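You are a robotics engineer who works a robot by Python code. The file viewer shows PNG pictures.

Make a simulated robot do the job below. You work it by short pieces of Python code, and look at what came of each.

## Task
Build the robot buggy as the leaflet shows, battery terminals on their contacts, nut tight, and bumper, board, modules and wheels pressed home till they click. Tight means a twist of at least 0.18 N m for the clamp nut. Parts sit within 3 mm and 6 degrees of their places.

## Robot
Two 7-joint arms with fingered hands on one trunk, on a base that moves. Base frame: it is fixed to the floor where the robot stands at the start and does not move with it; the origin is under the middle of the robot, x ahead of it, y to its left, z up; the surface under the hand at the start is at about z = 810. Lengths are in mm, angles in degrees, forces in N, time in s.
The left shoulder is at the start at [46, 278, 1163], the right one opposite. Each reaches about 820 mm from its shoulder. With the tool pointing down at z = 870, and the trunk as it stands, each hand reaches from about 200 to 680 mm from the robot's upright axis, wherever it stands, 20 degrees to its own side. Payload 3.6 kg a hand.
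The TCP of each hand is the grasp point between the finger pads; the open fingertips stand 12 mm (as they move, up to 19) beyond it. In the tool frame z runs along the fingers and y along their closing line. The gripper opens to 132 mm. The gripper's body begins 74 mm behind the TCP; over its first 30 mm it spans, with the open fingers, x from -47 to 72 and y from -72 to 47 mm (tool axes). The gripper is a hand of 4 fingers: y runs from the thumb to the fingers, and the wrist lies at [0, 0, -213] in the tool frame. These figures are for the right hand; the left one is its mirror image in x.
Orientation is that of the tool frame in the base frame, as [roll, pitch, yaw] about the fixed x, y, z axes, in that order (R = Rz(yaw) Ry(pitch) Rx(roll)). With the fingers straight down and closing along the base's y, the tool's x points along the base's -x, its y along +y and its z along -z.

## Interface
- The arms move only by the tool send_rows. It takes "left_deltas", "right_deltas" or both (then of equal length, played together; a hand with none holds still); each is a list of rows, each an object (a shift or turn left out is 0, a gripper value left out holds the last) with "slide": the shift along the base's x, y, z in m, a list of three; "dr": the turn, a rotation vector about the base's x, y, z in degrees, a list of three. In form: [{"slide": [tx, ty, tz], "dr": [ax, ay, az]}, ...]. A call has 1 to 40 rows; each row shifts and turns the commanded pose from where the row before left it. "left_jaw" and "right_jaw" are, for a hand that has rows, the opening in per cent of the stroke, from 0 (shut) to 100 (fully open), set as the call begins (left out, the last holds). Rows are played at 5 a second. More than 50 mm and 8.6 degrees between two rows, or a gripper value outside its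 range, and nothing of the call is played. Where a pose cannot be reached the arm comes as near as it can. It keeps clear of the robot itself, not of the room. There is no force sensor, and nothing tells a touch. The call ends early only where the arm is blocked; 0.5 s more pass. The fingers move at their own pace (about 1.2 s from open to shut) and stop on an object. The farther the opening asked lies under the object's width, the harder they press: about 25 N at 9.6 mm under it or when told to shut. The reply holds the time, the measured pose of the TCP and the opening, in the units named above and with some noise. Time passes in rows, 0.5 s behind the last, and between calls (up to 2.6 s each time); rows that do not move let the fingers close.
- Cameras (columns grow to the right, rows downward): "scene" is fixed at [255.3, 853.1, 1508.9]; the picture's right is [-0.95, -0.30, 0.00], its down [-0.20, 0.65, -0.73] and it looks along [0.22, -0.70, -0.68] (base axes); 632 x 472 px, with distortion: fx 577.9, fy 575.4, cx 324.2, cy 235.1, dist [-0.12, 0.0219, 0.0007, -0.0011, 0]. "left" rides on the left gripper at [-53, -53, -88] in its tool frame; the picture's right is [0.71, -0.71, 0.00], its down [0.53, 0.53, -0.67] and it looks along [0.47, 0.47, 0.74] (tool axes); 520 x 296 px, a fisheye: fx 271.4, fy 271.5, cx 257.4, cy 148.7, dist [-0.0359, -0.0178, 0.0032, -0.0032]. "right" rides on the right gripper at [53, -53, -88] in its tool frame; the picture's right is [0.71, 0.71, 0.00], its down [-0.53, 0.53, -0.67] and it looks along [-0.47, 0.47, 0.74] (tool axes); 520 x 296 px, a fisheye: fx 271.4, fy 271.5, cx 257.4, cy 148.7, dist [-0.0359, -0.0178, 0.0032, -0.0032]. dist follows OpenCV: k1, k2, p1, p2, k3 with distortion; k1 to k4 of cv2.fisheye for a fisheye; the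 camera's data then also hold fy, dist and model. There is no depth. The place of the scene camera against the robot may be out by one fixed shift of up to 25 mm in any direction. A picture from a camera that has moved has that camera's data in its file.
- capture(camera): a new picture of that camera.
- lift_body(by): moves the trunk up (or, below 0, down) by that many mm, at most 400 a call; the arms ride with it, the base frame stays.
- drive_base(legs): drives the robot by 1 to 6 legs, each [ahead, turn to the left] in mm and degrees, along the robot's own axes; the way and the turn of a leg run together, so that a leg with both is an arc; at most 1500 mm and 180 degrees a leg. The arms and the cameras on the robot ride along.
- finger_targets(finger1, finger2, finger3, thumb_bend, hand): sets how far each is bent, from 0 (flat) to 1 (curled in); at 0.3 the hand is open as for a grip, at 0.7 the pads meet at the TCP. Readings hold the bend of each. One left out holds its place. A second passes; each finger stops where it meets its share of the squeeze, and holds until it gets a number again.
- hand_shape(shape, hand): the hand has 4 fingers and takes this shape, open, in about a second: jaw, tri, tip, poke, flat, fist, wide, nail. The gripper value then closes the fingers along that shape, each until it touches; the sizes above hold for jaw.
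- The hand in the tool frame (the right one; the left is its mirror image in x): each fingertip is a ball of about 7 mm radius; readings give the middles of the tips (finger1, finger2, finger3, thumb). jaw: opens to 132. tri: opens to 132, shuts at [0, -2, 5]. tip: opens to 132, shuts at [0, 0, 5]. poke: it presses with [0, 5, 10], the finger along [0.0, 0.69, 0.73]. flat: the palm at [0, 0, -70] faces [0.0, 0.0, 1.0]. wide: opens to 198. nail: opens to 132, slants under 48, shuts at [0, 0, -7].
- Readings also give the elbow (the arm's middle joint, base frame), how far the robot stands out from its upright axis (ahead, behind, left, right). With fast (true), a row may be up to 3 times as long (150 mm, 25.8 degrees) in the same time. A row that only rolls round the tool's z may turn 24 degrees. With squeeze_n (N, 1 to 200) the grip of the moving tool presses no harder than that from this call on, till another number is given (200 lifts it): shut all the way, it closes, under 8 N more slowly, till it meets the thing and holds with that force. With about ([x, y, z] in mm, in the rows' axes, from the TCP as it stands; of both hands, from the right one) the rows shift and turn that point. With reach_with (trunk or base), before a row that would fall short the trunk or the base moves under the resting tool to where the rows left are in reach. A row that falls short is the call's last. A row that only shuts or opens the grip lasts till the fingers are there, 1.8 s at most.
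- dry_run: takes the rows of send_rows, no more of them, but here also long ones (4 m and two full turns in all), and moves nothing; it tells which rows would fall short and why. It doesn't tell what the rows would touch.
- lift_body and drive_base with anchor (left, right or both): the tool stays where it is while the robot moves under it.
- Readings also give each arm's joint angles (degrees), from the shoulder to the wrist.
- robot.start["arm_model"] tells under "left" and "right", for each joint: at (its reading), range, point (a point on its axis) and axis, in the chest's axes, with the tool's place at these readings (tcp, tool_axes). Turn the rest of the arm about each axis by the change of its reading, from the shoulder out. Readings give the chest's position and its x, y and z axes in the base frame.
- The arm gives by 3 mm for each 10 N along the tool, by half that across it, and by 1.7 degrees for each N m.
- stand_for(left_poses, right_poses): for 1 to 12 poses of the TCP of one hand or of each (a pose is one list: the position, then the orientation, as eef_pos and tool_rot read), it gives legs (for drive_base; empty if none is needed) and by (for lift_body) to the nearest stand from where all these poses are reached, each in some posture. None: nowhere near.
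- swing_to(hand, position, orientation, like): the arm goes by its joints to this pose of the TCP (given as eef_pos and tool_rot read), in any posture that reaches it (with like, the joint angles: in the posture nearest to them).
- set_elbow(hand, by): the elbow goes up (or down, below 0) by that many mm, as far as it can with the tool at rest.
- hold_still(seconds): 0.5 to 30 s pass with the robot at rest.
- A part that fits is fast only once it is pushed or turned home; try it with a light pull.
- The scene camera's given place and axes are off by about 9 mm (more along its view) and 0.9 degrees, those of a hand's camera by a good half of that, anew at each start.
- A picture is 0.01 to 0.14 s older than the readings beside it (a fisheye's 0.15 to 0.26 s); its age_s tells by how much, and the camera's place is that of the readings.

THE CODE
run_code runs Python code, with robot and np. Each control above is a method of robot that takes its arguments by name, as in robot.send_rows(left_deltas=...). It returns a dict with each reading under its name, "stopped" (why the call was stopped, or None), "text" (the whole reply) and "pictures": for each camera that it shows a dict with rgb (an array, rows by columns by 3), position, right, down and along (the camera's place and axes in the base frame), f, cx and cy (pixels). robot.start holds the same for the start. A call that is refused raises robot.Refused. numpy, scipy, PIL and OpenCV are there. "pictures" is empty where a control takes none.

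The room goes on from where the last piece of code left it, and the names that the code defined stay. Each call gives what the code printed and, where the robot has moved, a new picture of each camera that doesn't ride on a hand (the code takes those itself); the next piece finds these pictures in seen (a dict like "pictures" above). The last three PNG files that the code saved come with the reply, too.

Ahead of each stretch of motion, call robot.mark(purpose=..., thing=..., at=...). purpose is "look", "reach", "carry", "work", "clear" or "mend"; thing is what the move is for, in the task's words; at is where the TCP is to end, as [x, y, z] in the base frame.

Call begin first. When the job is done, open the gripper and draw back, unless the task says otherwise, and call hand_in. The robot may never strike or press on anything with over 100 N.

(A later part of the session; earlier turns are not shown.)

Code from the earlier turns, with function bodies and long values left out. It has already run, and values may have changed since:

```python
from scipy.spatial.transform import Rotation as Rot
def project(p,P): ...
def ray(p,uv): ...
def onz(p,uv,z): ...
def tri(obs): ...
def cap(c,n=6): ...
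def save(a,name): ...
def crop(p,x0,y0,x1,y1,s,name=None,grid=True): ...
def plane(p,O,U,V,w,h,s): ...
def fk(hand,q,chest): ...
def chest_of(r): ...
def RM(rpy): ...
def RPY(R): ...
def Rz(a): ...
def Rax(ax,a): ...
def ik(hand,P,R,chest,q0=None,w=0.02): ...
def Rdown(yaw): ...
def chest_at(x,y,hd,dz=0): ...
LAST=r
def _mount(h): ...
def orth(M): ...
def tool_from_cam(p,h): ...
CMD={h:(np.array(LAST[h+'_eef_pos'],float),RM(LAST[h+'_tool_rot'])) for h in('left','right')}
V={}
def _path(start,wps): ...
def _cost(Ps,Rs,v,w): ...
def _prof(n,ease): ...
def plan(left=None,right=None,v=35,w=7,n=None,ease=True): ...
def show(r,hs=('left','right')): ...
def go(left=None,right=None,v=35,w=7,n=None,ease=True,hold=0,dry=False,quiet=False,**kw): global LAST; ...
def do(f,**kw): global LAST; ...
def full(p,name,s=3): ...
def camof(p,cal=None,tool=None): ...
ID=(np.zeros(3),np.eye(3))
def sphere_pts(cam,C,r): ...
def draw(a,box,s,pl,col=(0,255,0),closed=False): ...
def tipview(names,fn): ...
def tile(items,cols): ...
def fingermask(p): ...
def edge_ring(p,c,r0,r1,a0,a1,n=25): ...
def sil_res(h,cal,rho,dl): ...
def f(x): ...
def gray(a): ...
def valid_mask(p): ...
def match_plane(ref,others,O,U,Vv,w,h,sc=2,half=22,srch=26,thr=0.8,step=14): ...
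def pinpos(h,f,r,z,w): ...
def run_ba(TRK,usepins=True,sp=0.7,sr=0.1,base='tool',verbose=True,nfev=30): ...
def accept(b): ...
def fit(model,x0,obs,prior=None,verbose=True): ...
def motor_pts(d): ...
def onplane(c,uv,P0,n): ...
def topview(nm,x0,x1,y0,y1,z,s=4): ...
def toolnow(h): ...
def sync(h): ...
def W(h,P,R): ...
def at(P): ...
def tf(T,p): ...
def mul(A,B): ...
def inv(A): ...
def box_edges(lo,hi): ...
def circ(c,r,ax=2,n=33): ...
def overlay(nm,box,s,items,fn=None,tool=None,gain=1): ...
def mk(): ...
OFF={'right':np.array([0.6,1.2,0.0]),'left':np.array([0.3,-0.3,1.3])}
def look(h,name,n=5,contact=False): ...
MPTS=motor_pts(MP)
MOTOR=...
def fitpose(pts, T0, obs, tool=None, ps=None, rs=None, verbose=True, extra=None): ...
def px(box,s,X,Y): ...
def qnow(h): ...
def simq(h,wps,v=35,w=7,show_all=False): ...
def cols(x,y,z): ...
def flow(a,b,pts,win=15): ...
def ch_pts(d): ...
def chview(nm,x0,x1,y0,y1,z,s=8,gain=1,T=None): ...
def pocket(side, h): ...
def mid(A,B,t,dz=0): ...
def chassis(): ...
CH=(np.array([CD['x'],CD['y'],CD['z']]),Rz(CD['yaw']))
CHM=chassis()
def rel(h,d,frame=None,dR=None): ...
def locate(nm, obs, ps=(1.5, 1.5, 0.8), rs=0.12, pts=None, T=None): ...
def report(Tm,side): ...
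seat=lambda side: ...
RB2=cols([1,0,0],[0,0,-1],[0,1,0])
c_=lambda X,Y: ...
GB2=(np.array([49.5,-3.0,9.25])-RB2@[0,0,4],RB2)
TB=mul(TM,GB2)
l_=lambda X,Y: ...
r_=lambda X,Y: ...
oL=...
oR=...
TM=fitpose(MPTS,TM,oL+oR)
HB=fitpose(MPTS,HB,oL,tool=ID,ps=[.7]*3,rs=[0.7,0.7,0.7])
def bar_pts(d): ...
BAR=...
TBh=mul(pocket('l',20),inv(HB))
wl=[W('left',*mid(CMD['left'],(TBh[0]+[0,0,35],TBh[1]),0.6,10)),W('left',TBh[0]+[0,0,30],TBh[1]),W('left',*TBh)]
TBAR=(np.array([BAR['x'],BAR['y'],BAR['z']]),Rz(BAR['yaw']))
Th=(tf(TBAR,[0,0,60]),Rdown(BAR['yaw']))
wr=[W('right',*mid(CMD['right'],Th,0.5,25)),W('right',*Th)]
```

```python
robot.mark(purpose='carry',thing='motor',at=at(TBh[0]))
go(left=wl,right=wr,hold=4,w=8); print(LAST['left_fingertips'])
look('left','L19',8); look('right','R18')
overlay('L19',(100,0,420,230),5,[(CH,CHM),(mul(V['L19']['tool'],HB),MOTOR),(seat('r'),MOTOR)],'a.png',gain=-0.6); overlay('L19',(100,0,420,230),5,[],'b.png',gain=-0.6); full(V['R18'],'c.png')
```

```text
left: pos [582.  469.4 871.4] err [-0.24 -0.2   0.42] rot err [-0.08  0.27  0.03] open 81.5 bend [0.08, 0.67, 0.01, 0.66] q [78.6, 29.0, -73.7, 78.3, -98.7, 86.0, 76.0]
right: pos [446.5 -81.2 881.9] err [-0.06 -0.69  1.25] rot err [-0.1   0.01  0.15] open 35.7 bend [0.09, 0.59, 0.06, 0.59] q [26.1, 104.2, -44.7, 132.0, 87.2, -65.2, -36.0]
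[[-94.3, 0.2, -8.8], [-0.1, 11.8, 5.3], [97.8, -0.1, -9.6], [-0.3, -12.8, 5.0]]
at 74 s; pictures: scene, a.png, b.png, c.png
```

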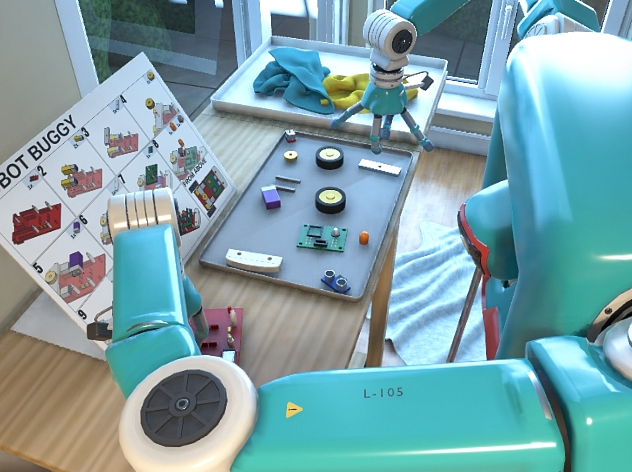

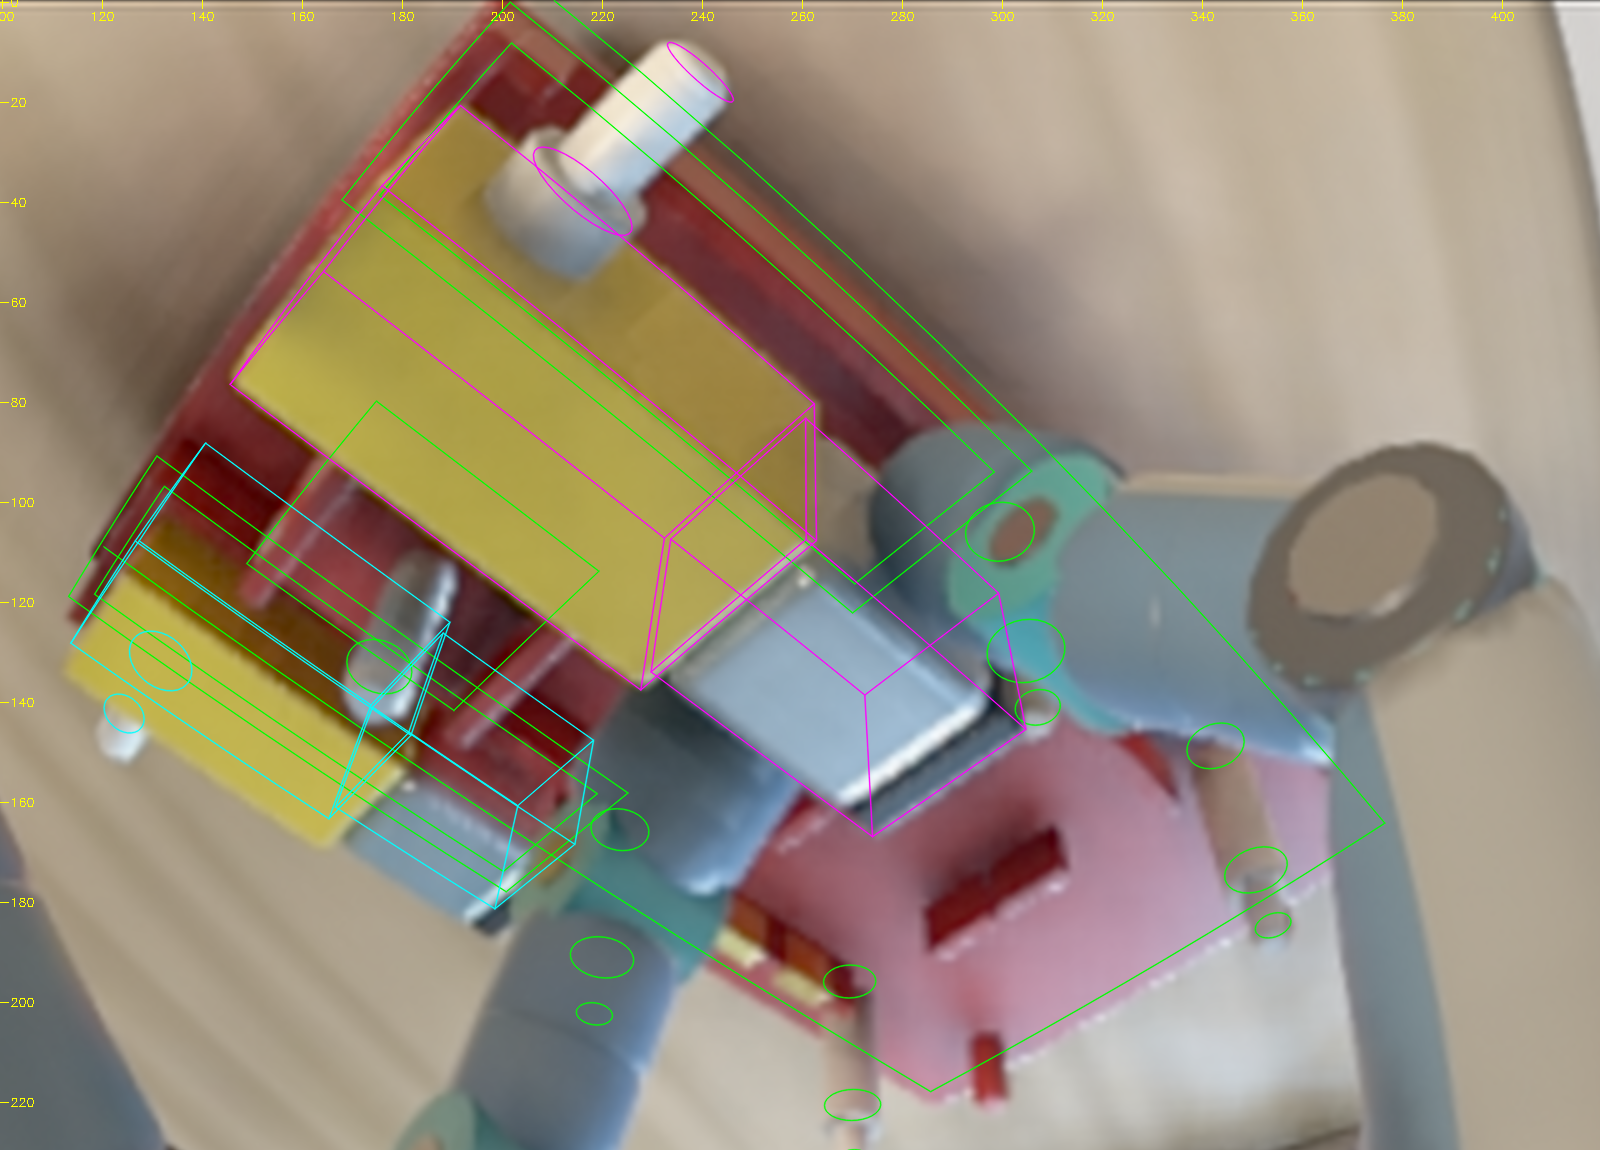

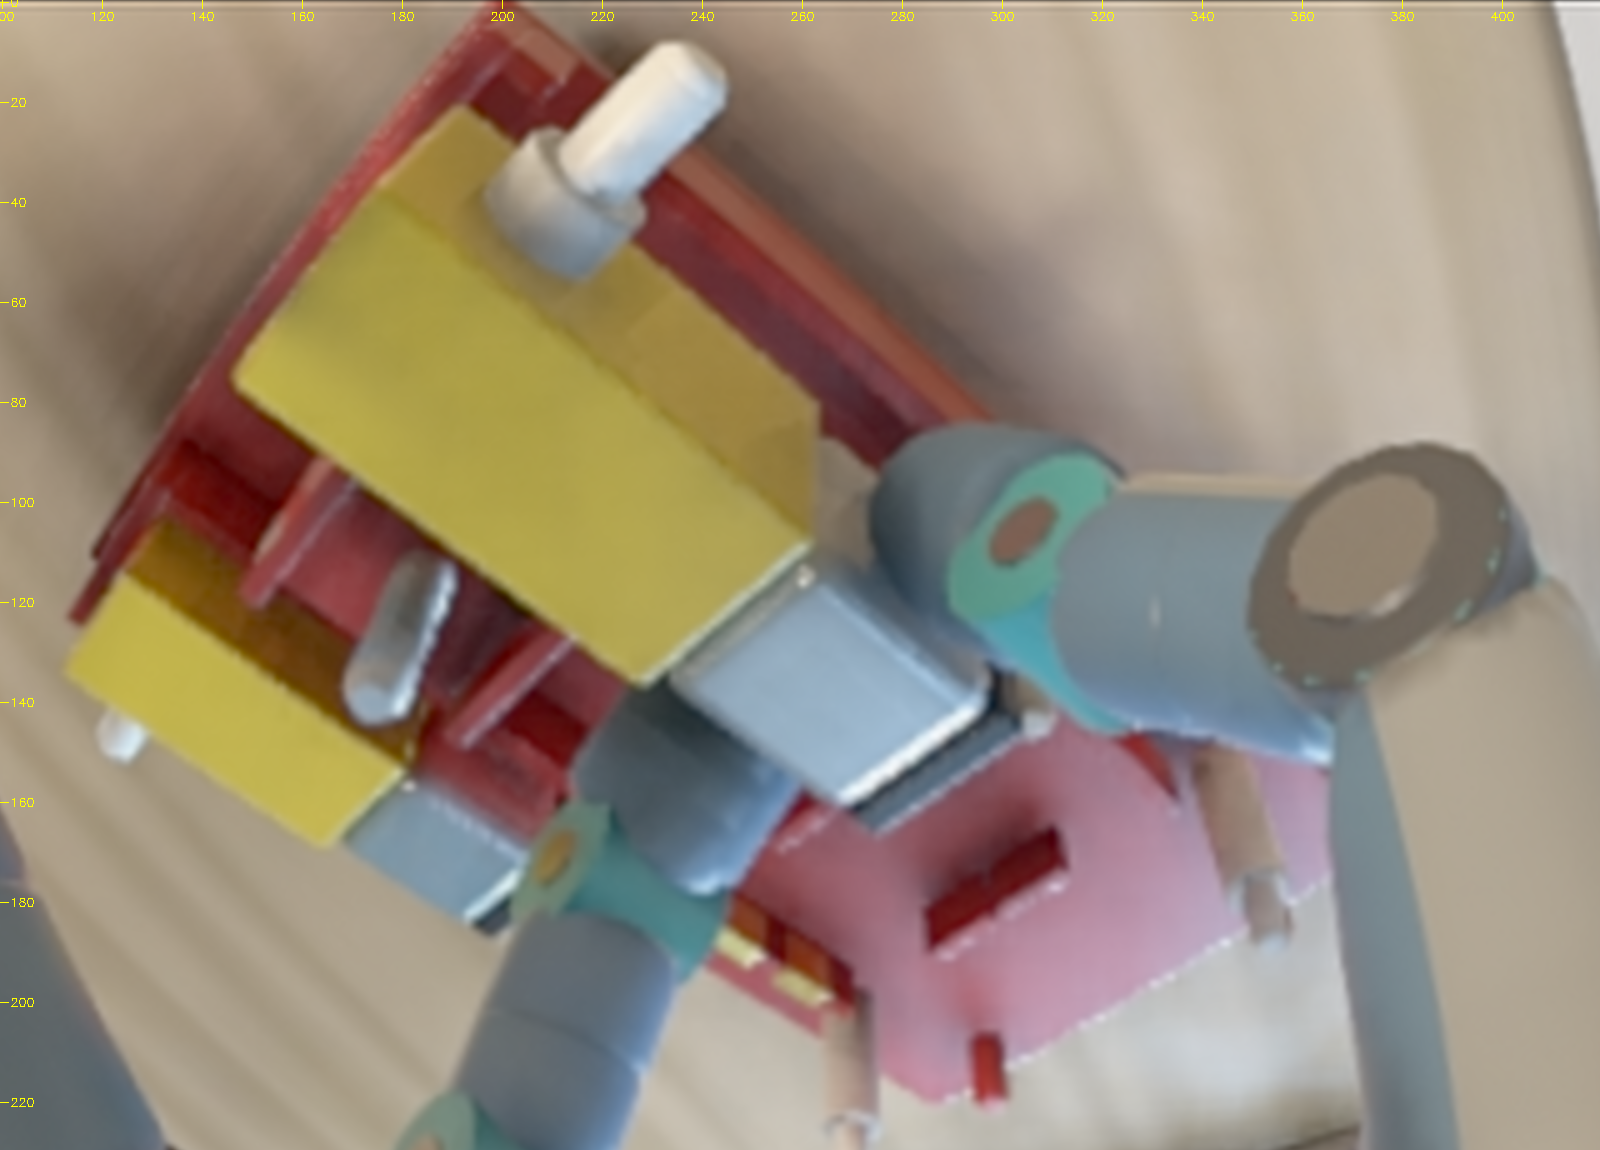

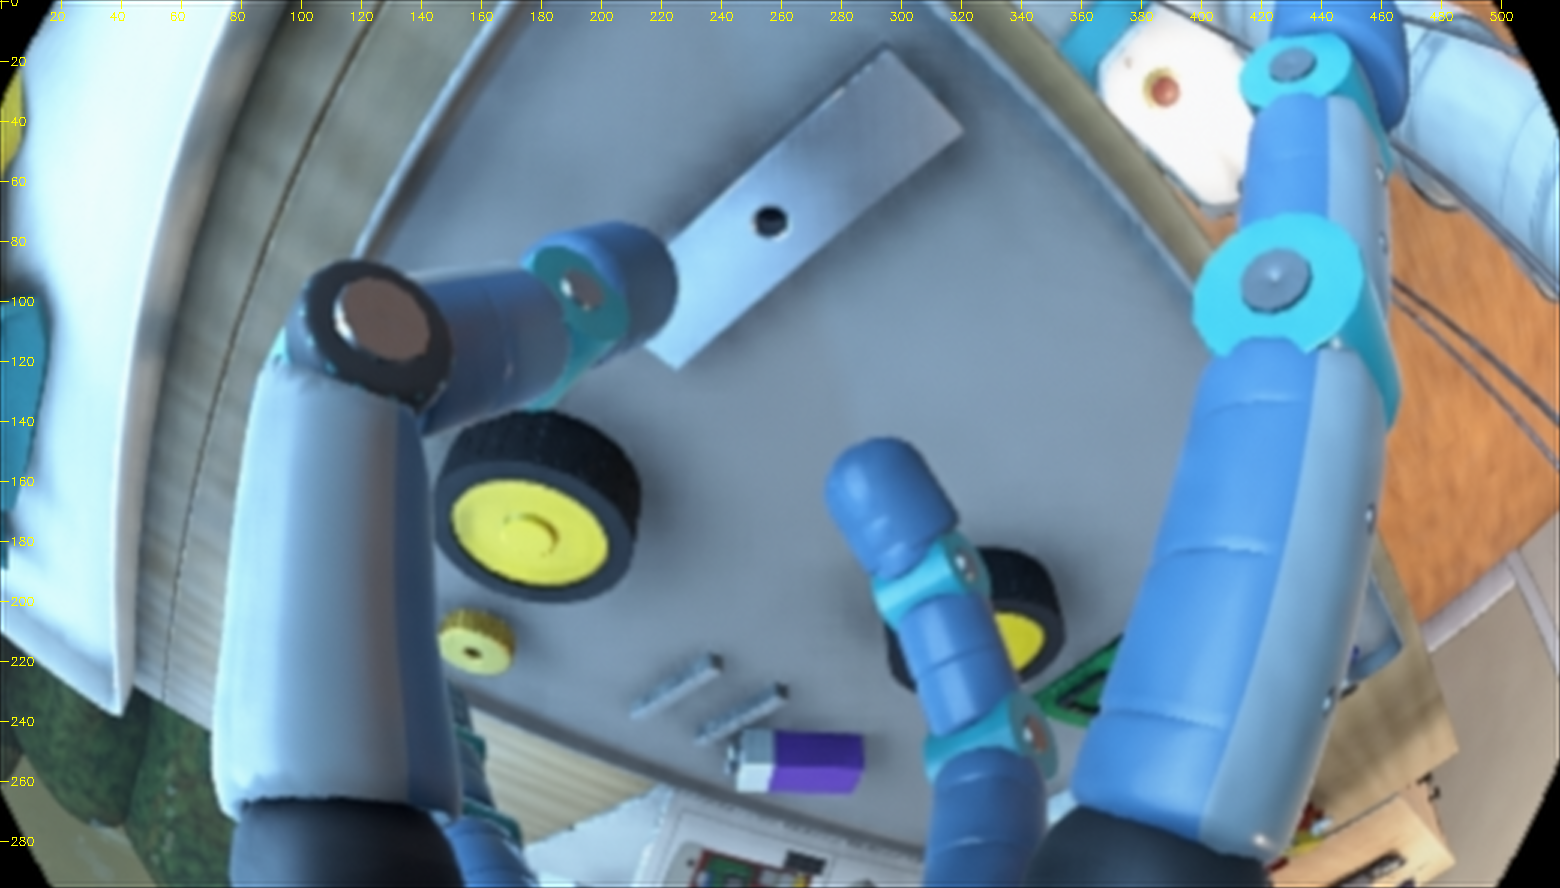

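```python
look('scene','S2',8)
pts=[(231.7,312),(242,309),(229,338),(212,327),(207,344),(237,351)]
print(flow('S1','S2',pts,11)-np.array(pts))
o19=dict(stud=(175.1,139.5),FL=(353.5,187.9),pFR=(285.9,220.5),rro=(113.1,123.5),RL=(306.9,144.5),lro=(200.5,4.5),lRO=(200.9,11.9))
t=locate('L19',o19,ps=(2.5,2.5,0.8)); report(mul(t,HB),'l')
overlay('L19',(100,0,420,245),5,[(CH,CHM),(mul(t,HB),MOTOR),(seat('r'),MOTOR)],'a.png',gain=-0.6)
overlay('L19',(150,0,310,100),10,[],'b.png',gain=-0.5);
```

```text
[[  0.31  -0.31]
 [  0.53  -0.63]
 [-88.36  47.84]
 [ -2.71  -0.2 ]
 [  0.41  -0.43]
 [  0.34 -25.55]]
L19 shift [ 0.88  1.59 -1.17 -0.02 -0.07 -0.1 ] true-cmd [-0.32  0.72  0.02] cam-cmd [-1.77 -0.78  1.14] read-cmd [-0.24 -0.2   0.42] res {'stud': [0.1, -1.5], 'FL': [0.3, 0.3], 'pFR': [-0.3, -0.4], 'rro': [0.0, -0.8], 'RL': [-0.2, 1.1], 'lro': [0.1, -0.1], 'lRO': [-0.1, 0.7]}
motor - pocket (chassis axes) [-1.27  1.23 18.8 ] [-0.14 -0.07 -0.08]
at 74 s; pictures: a.png, b.png
```

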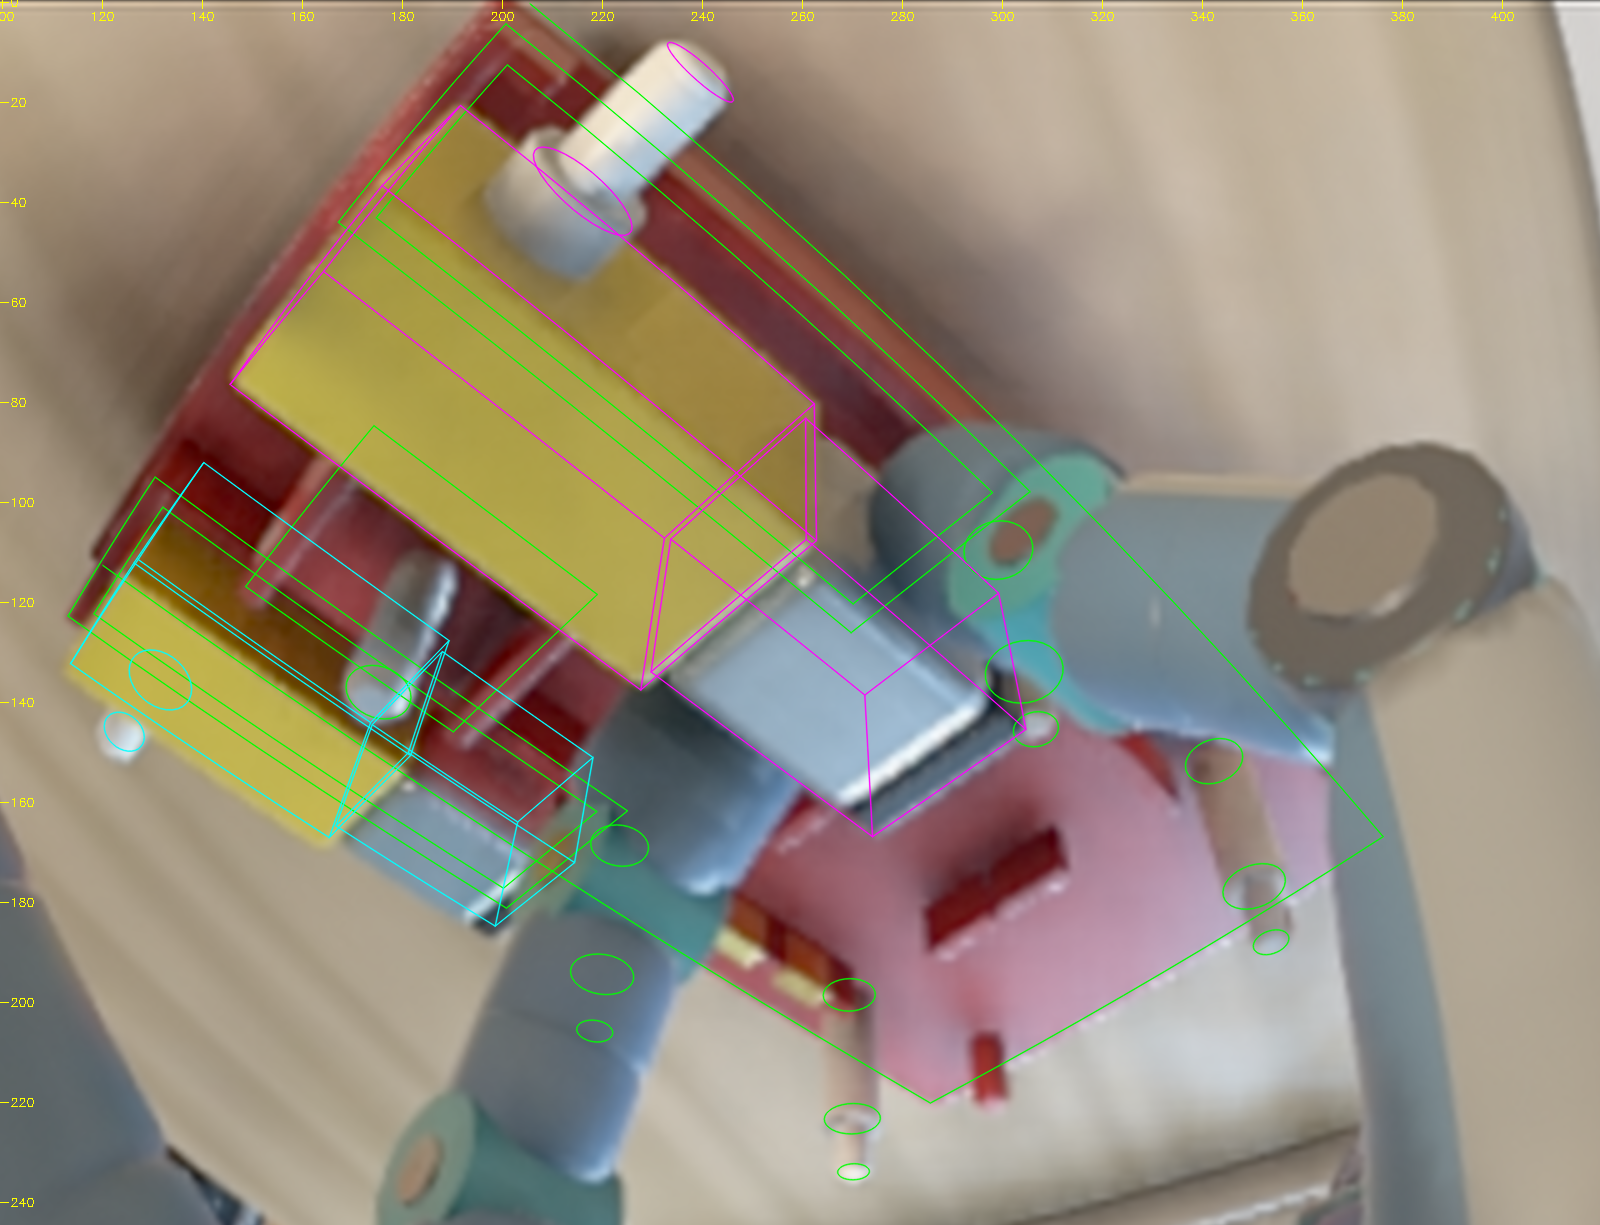

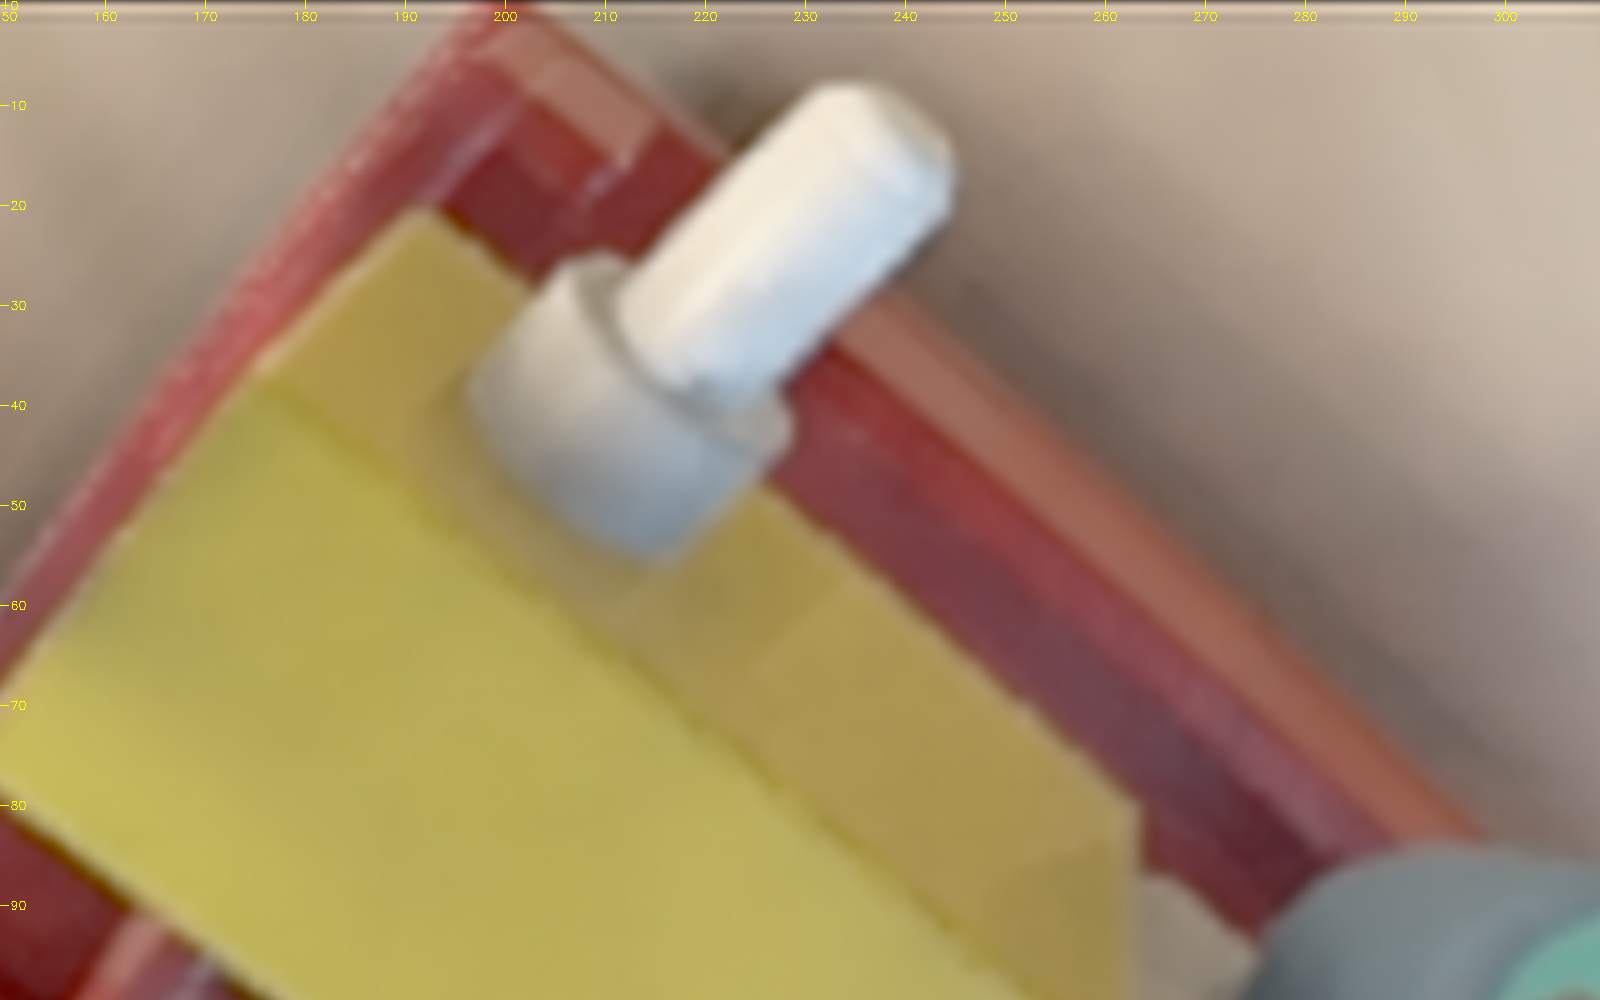

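```python
go(left=[rel('left',[1.4,-1.4,-16.5],CH[1])],v=7,hold=4)
look('left','L20',8); V['L20']['tool']=(V['L20']['cmd']+t[0]-V['L19']['cmd'],V['L20']['tool'][1])
overlay('L20',(100,0,400,260),5.5,[(CH,CHM),(mul(V['L20']['tool'],HB),MOTOR)],'a.png',gain=-0.6)
overlay('L20',(100,0,400,260),5.5,[],'b.png',gain=-0.55);
```

```text
left: pos [580.2 466.7 856.4] err [-1.23 -1.09  1.92] rot err [-0.08  0.27  0.03] open 81.4 bend [0.08, 0.67, 0.0, 0.66] q [77.4, 28.1, -74.5, 77.5, -99.8, 84.7, 75.9]
at 76 s; pictures: scene, a.png, b.png
```

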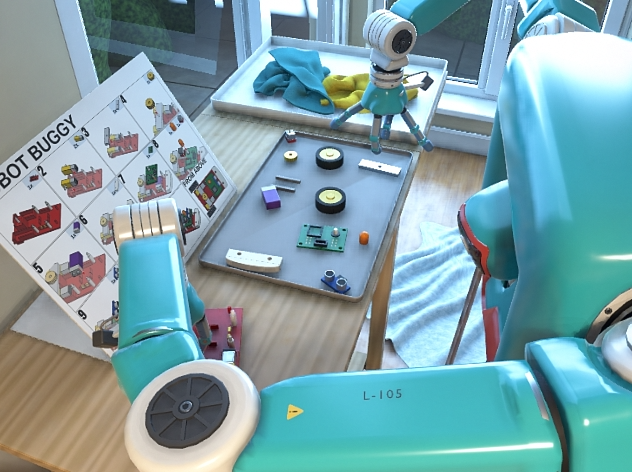

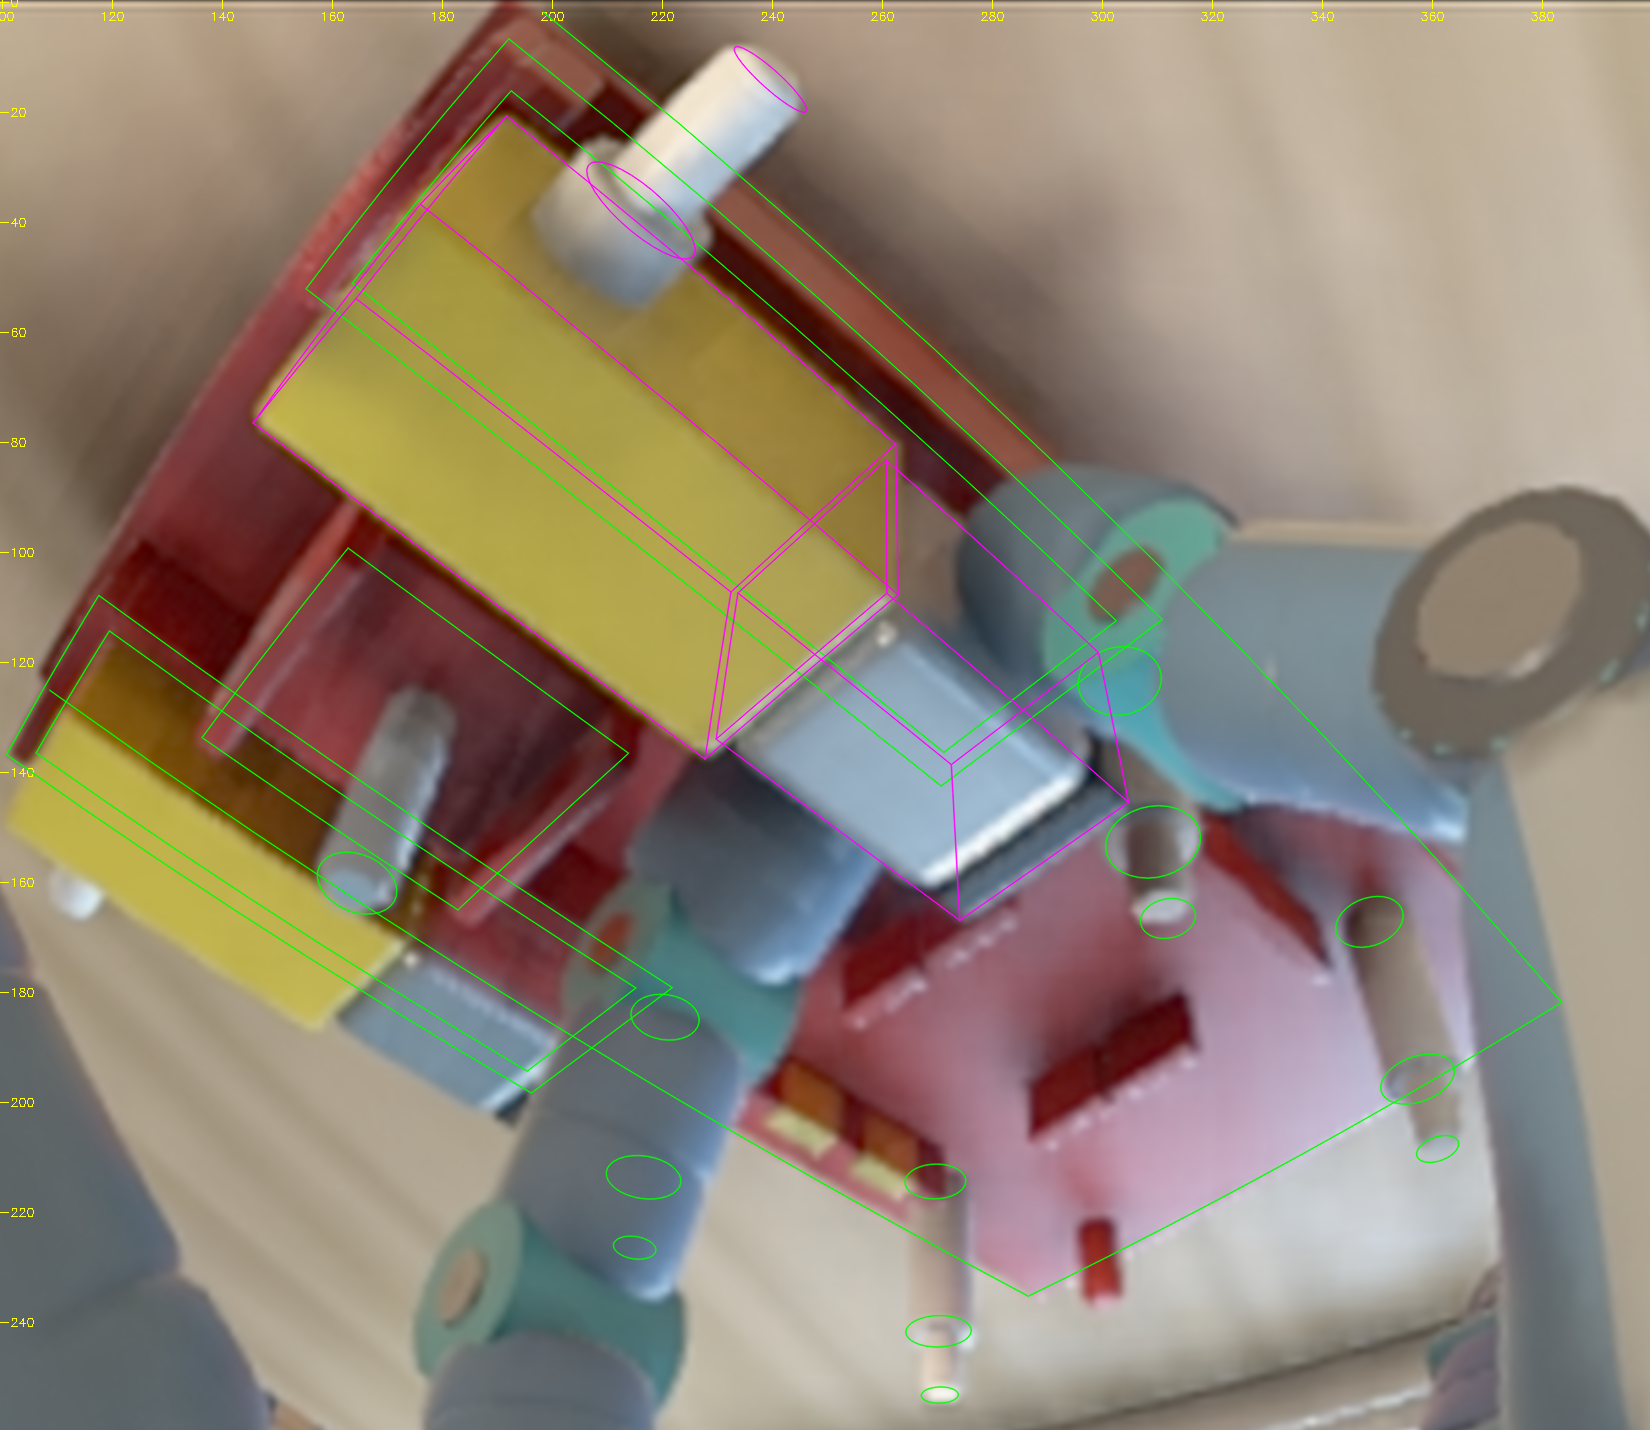

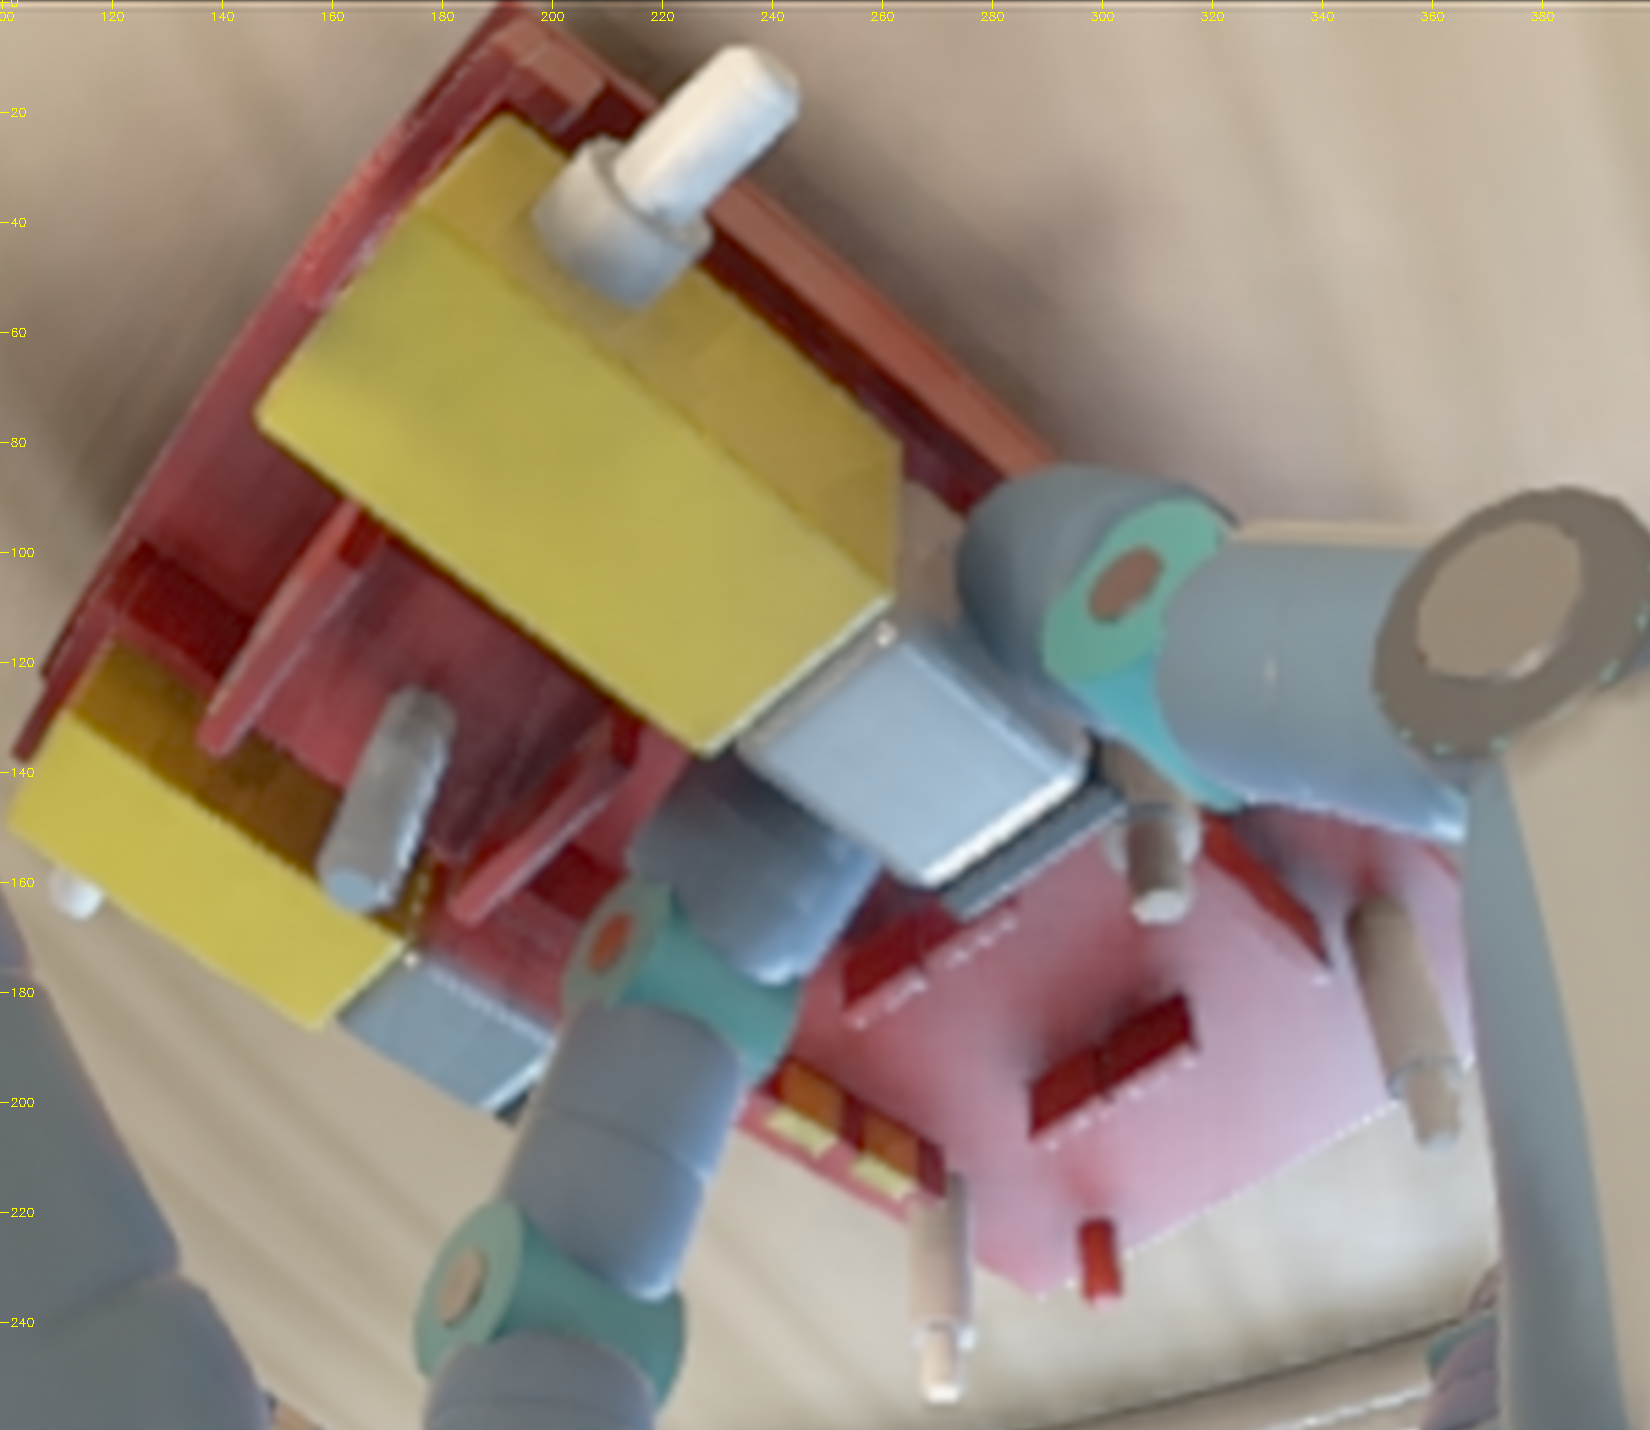

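```python
go(left=[rel('left',[0,0,-7])],v=2.5,ease=False,hold=3); print(LAST['left_fingertips'])
look('left','L21',6); V['L21']['tool']=(V['L21']['cmd']+t[0]-V['L19']['cmd'],V['L21']['tool'][1])
overlay('L21',(100,0,400,270),5,[(CH,CHM),(mul(V['L21']['tool'],HB),MOTOR)],'a.png',gain=-0.6);
```

```text
left: pos [580.6 467.6 851.2] err [-0.83 -0.19  3.72] rot err [-0.08  0.27 -0.07] open 81.4 bend [0.08, 0.67, 0.0, 0.66] q [77.0, 27.7, -74.8, 76.8, -100.1, 84.1, 75.6]
[[-94.3, 0.2, -8.8], [-0.1, 11.8, 5.3], [97.2, -0.8, -10.7], [-0.3, -12.8, 5.0]]
at 77 s; pictures: scene, a.png
```

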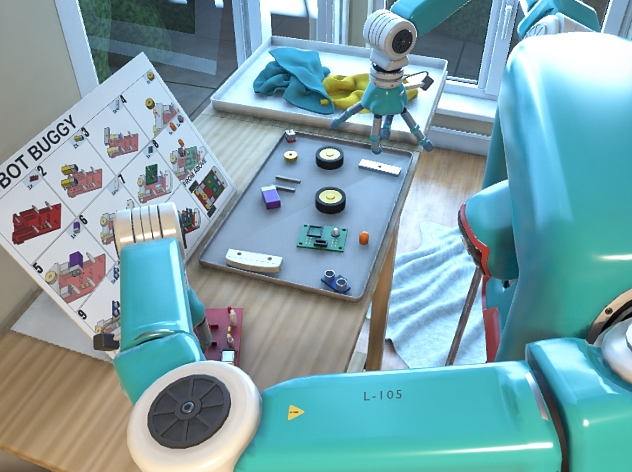

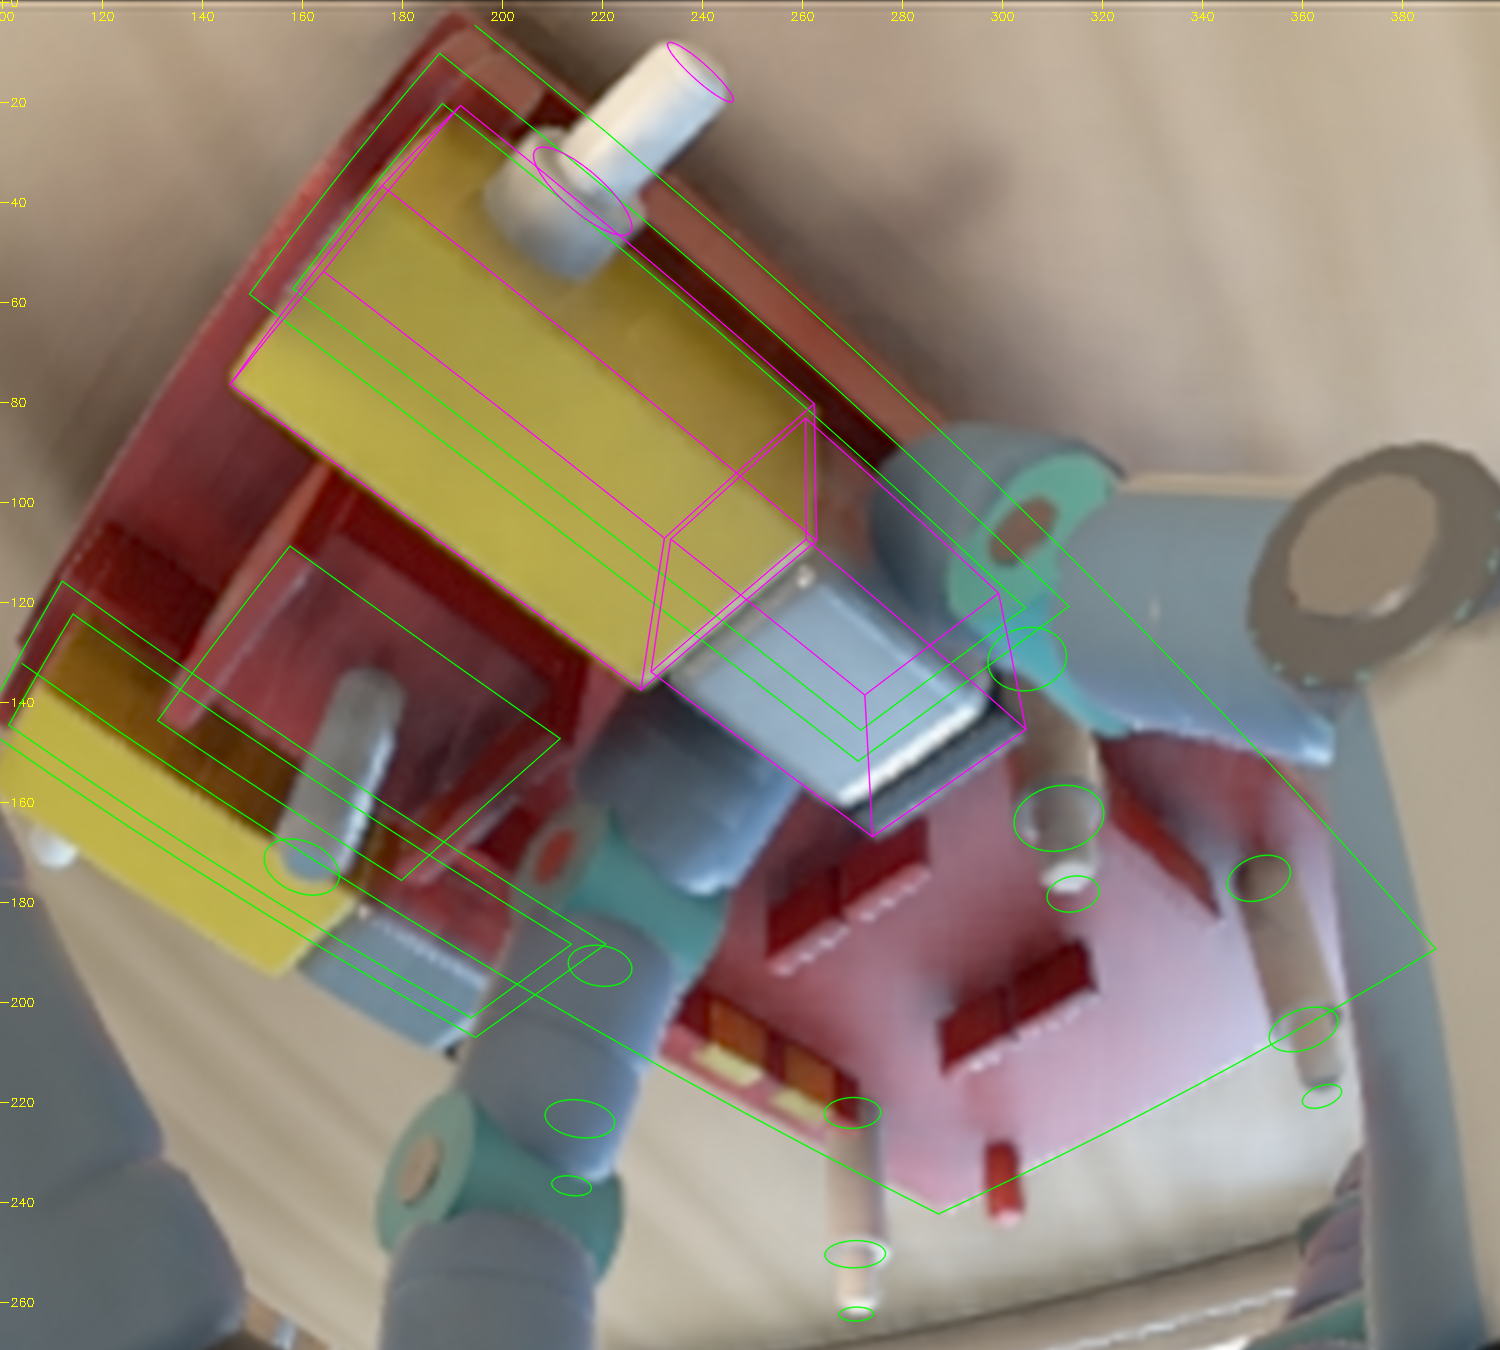

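```python
robot.mark(purpose='clear',thing='motor',at=at(tf(CH,[-250,110,85])))
go(left=[rel('left',[0,0,1.2])],n=1)
do(robot.finger_targets,finger2=0.6,thumb_bend=0.6,hand='left'); print(LAST['left_fingertips'])
OFF['left']=np.array([-0.6,0,0.8])
Pw=tf(CH,[-245,100,85]); print(Pw)
go(left=[rel('left',[0,0,18]),rel('left',[0,0,45]),(Pw,Rdown(115))],v=22,hold=3)
look('left','L22',6); look('scene','S3',6)
overlay('L22',(0,0,520,296),3,[(CH,CHM),(seat('l'),MOTOR),(seat('r'),MOTOR)],'a.png',gain=-0.7); crop(V['R18'],195,0,335,135,8,'b.png');
```

```text
left: pos [580.4 467.5 851.3] err [-1.03 -0.29  2.62] rot err [-0.11  0.36  0.03] open 81.4 bend [0.08, 0.67, 0.0, 0.66] q [77.0, 27.7, -74.8, 77.0, -100.1, 84.2, 75.7]
[[-94.3, 0.2, -8.8], [0.3, 22.7, 4.8], [100.0, -0.2, -13.6], [0.8, -23.2, 5.1]]
[594.3  626.13 910.08]
left: pos [593.5 625.4 909.2] err [-0.8  -0.73 -0.88] rot err [0.1  0.27 0.1 ] open 83.6 bend [0.08, 0.6, 0.0, 0.6] q [75.9, 48.4, -69.4, 79.9, -93.4, 87.3, 62.2]
at 82 s; pictures: scene, a.png, b.png
```

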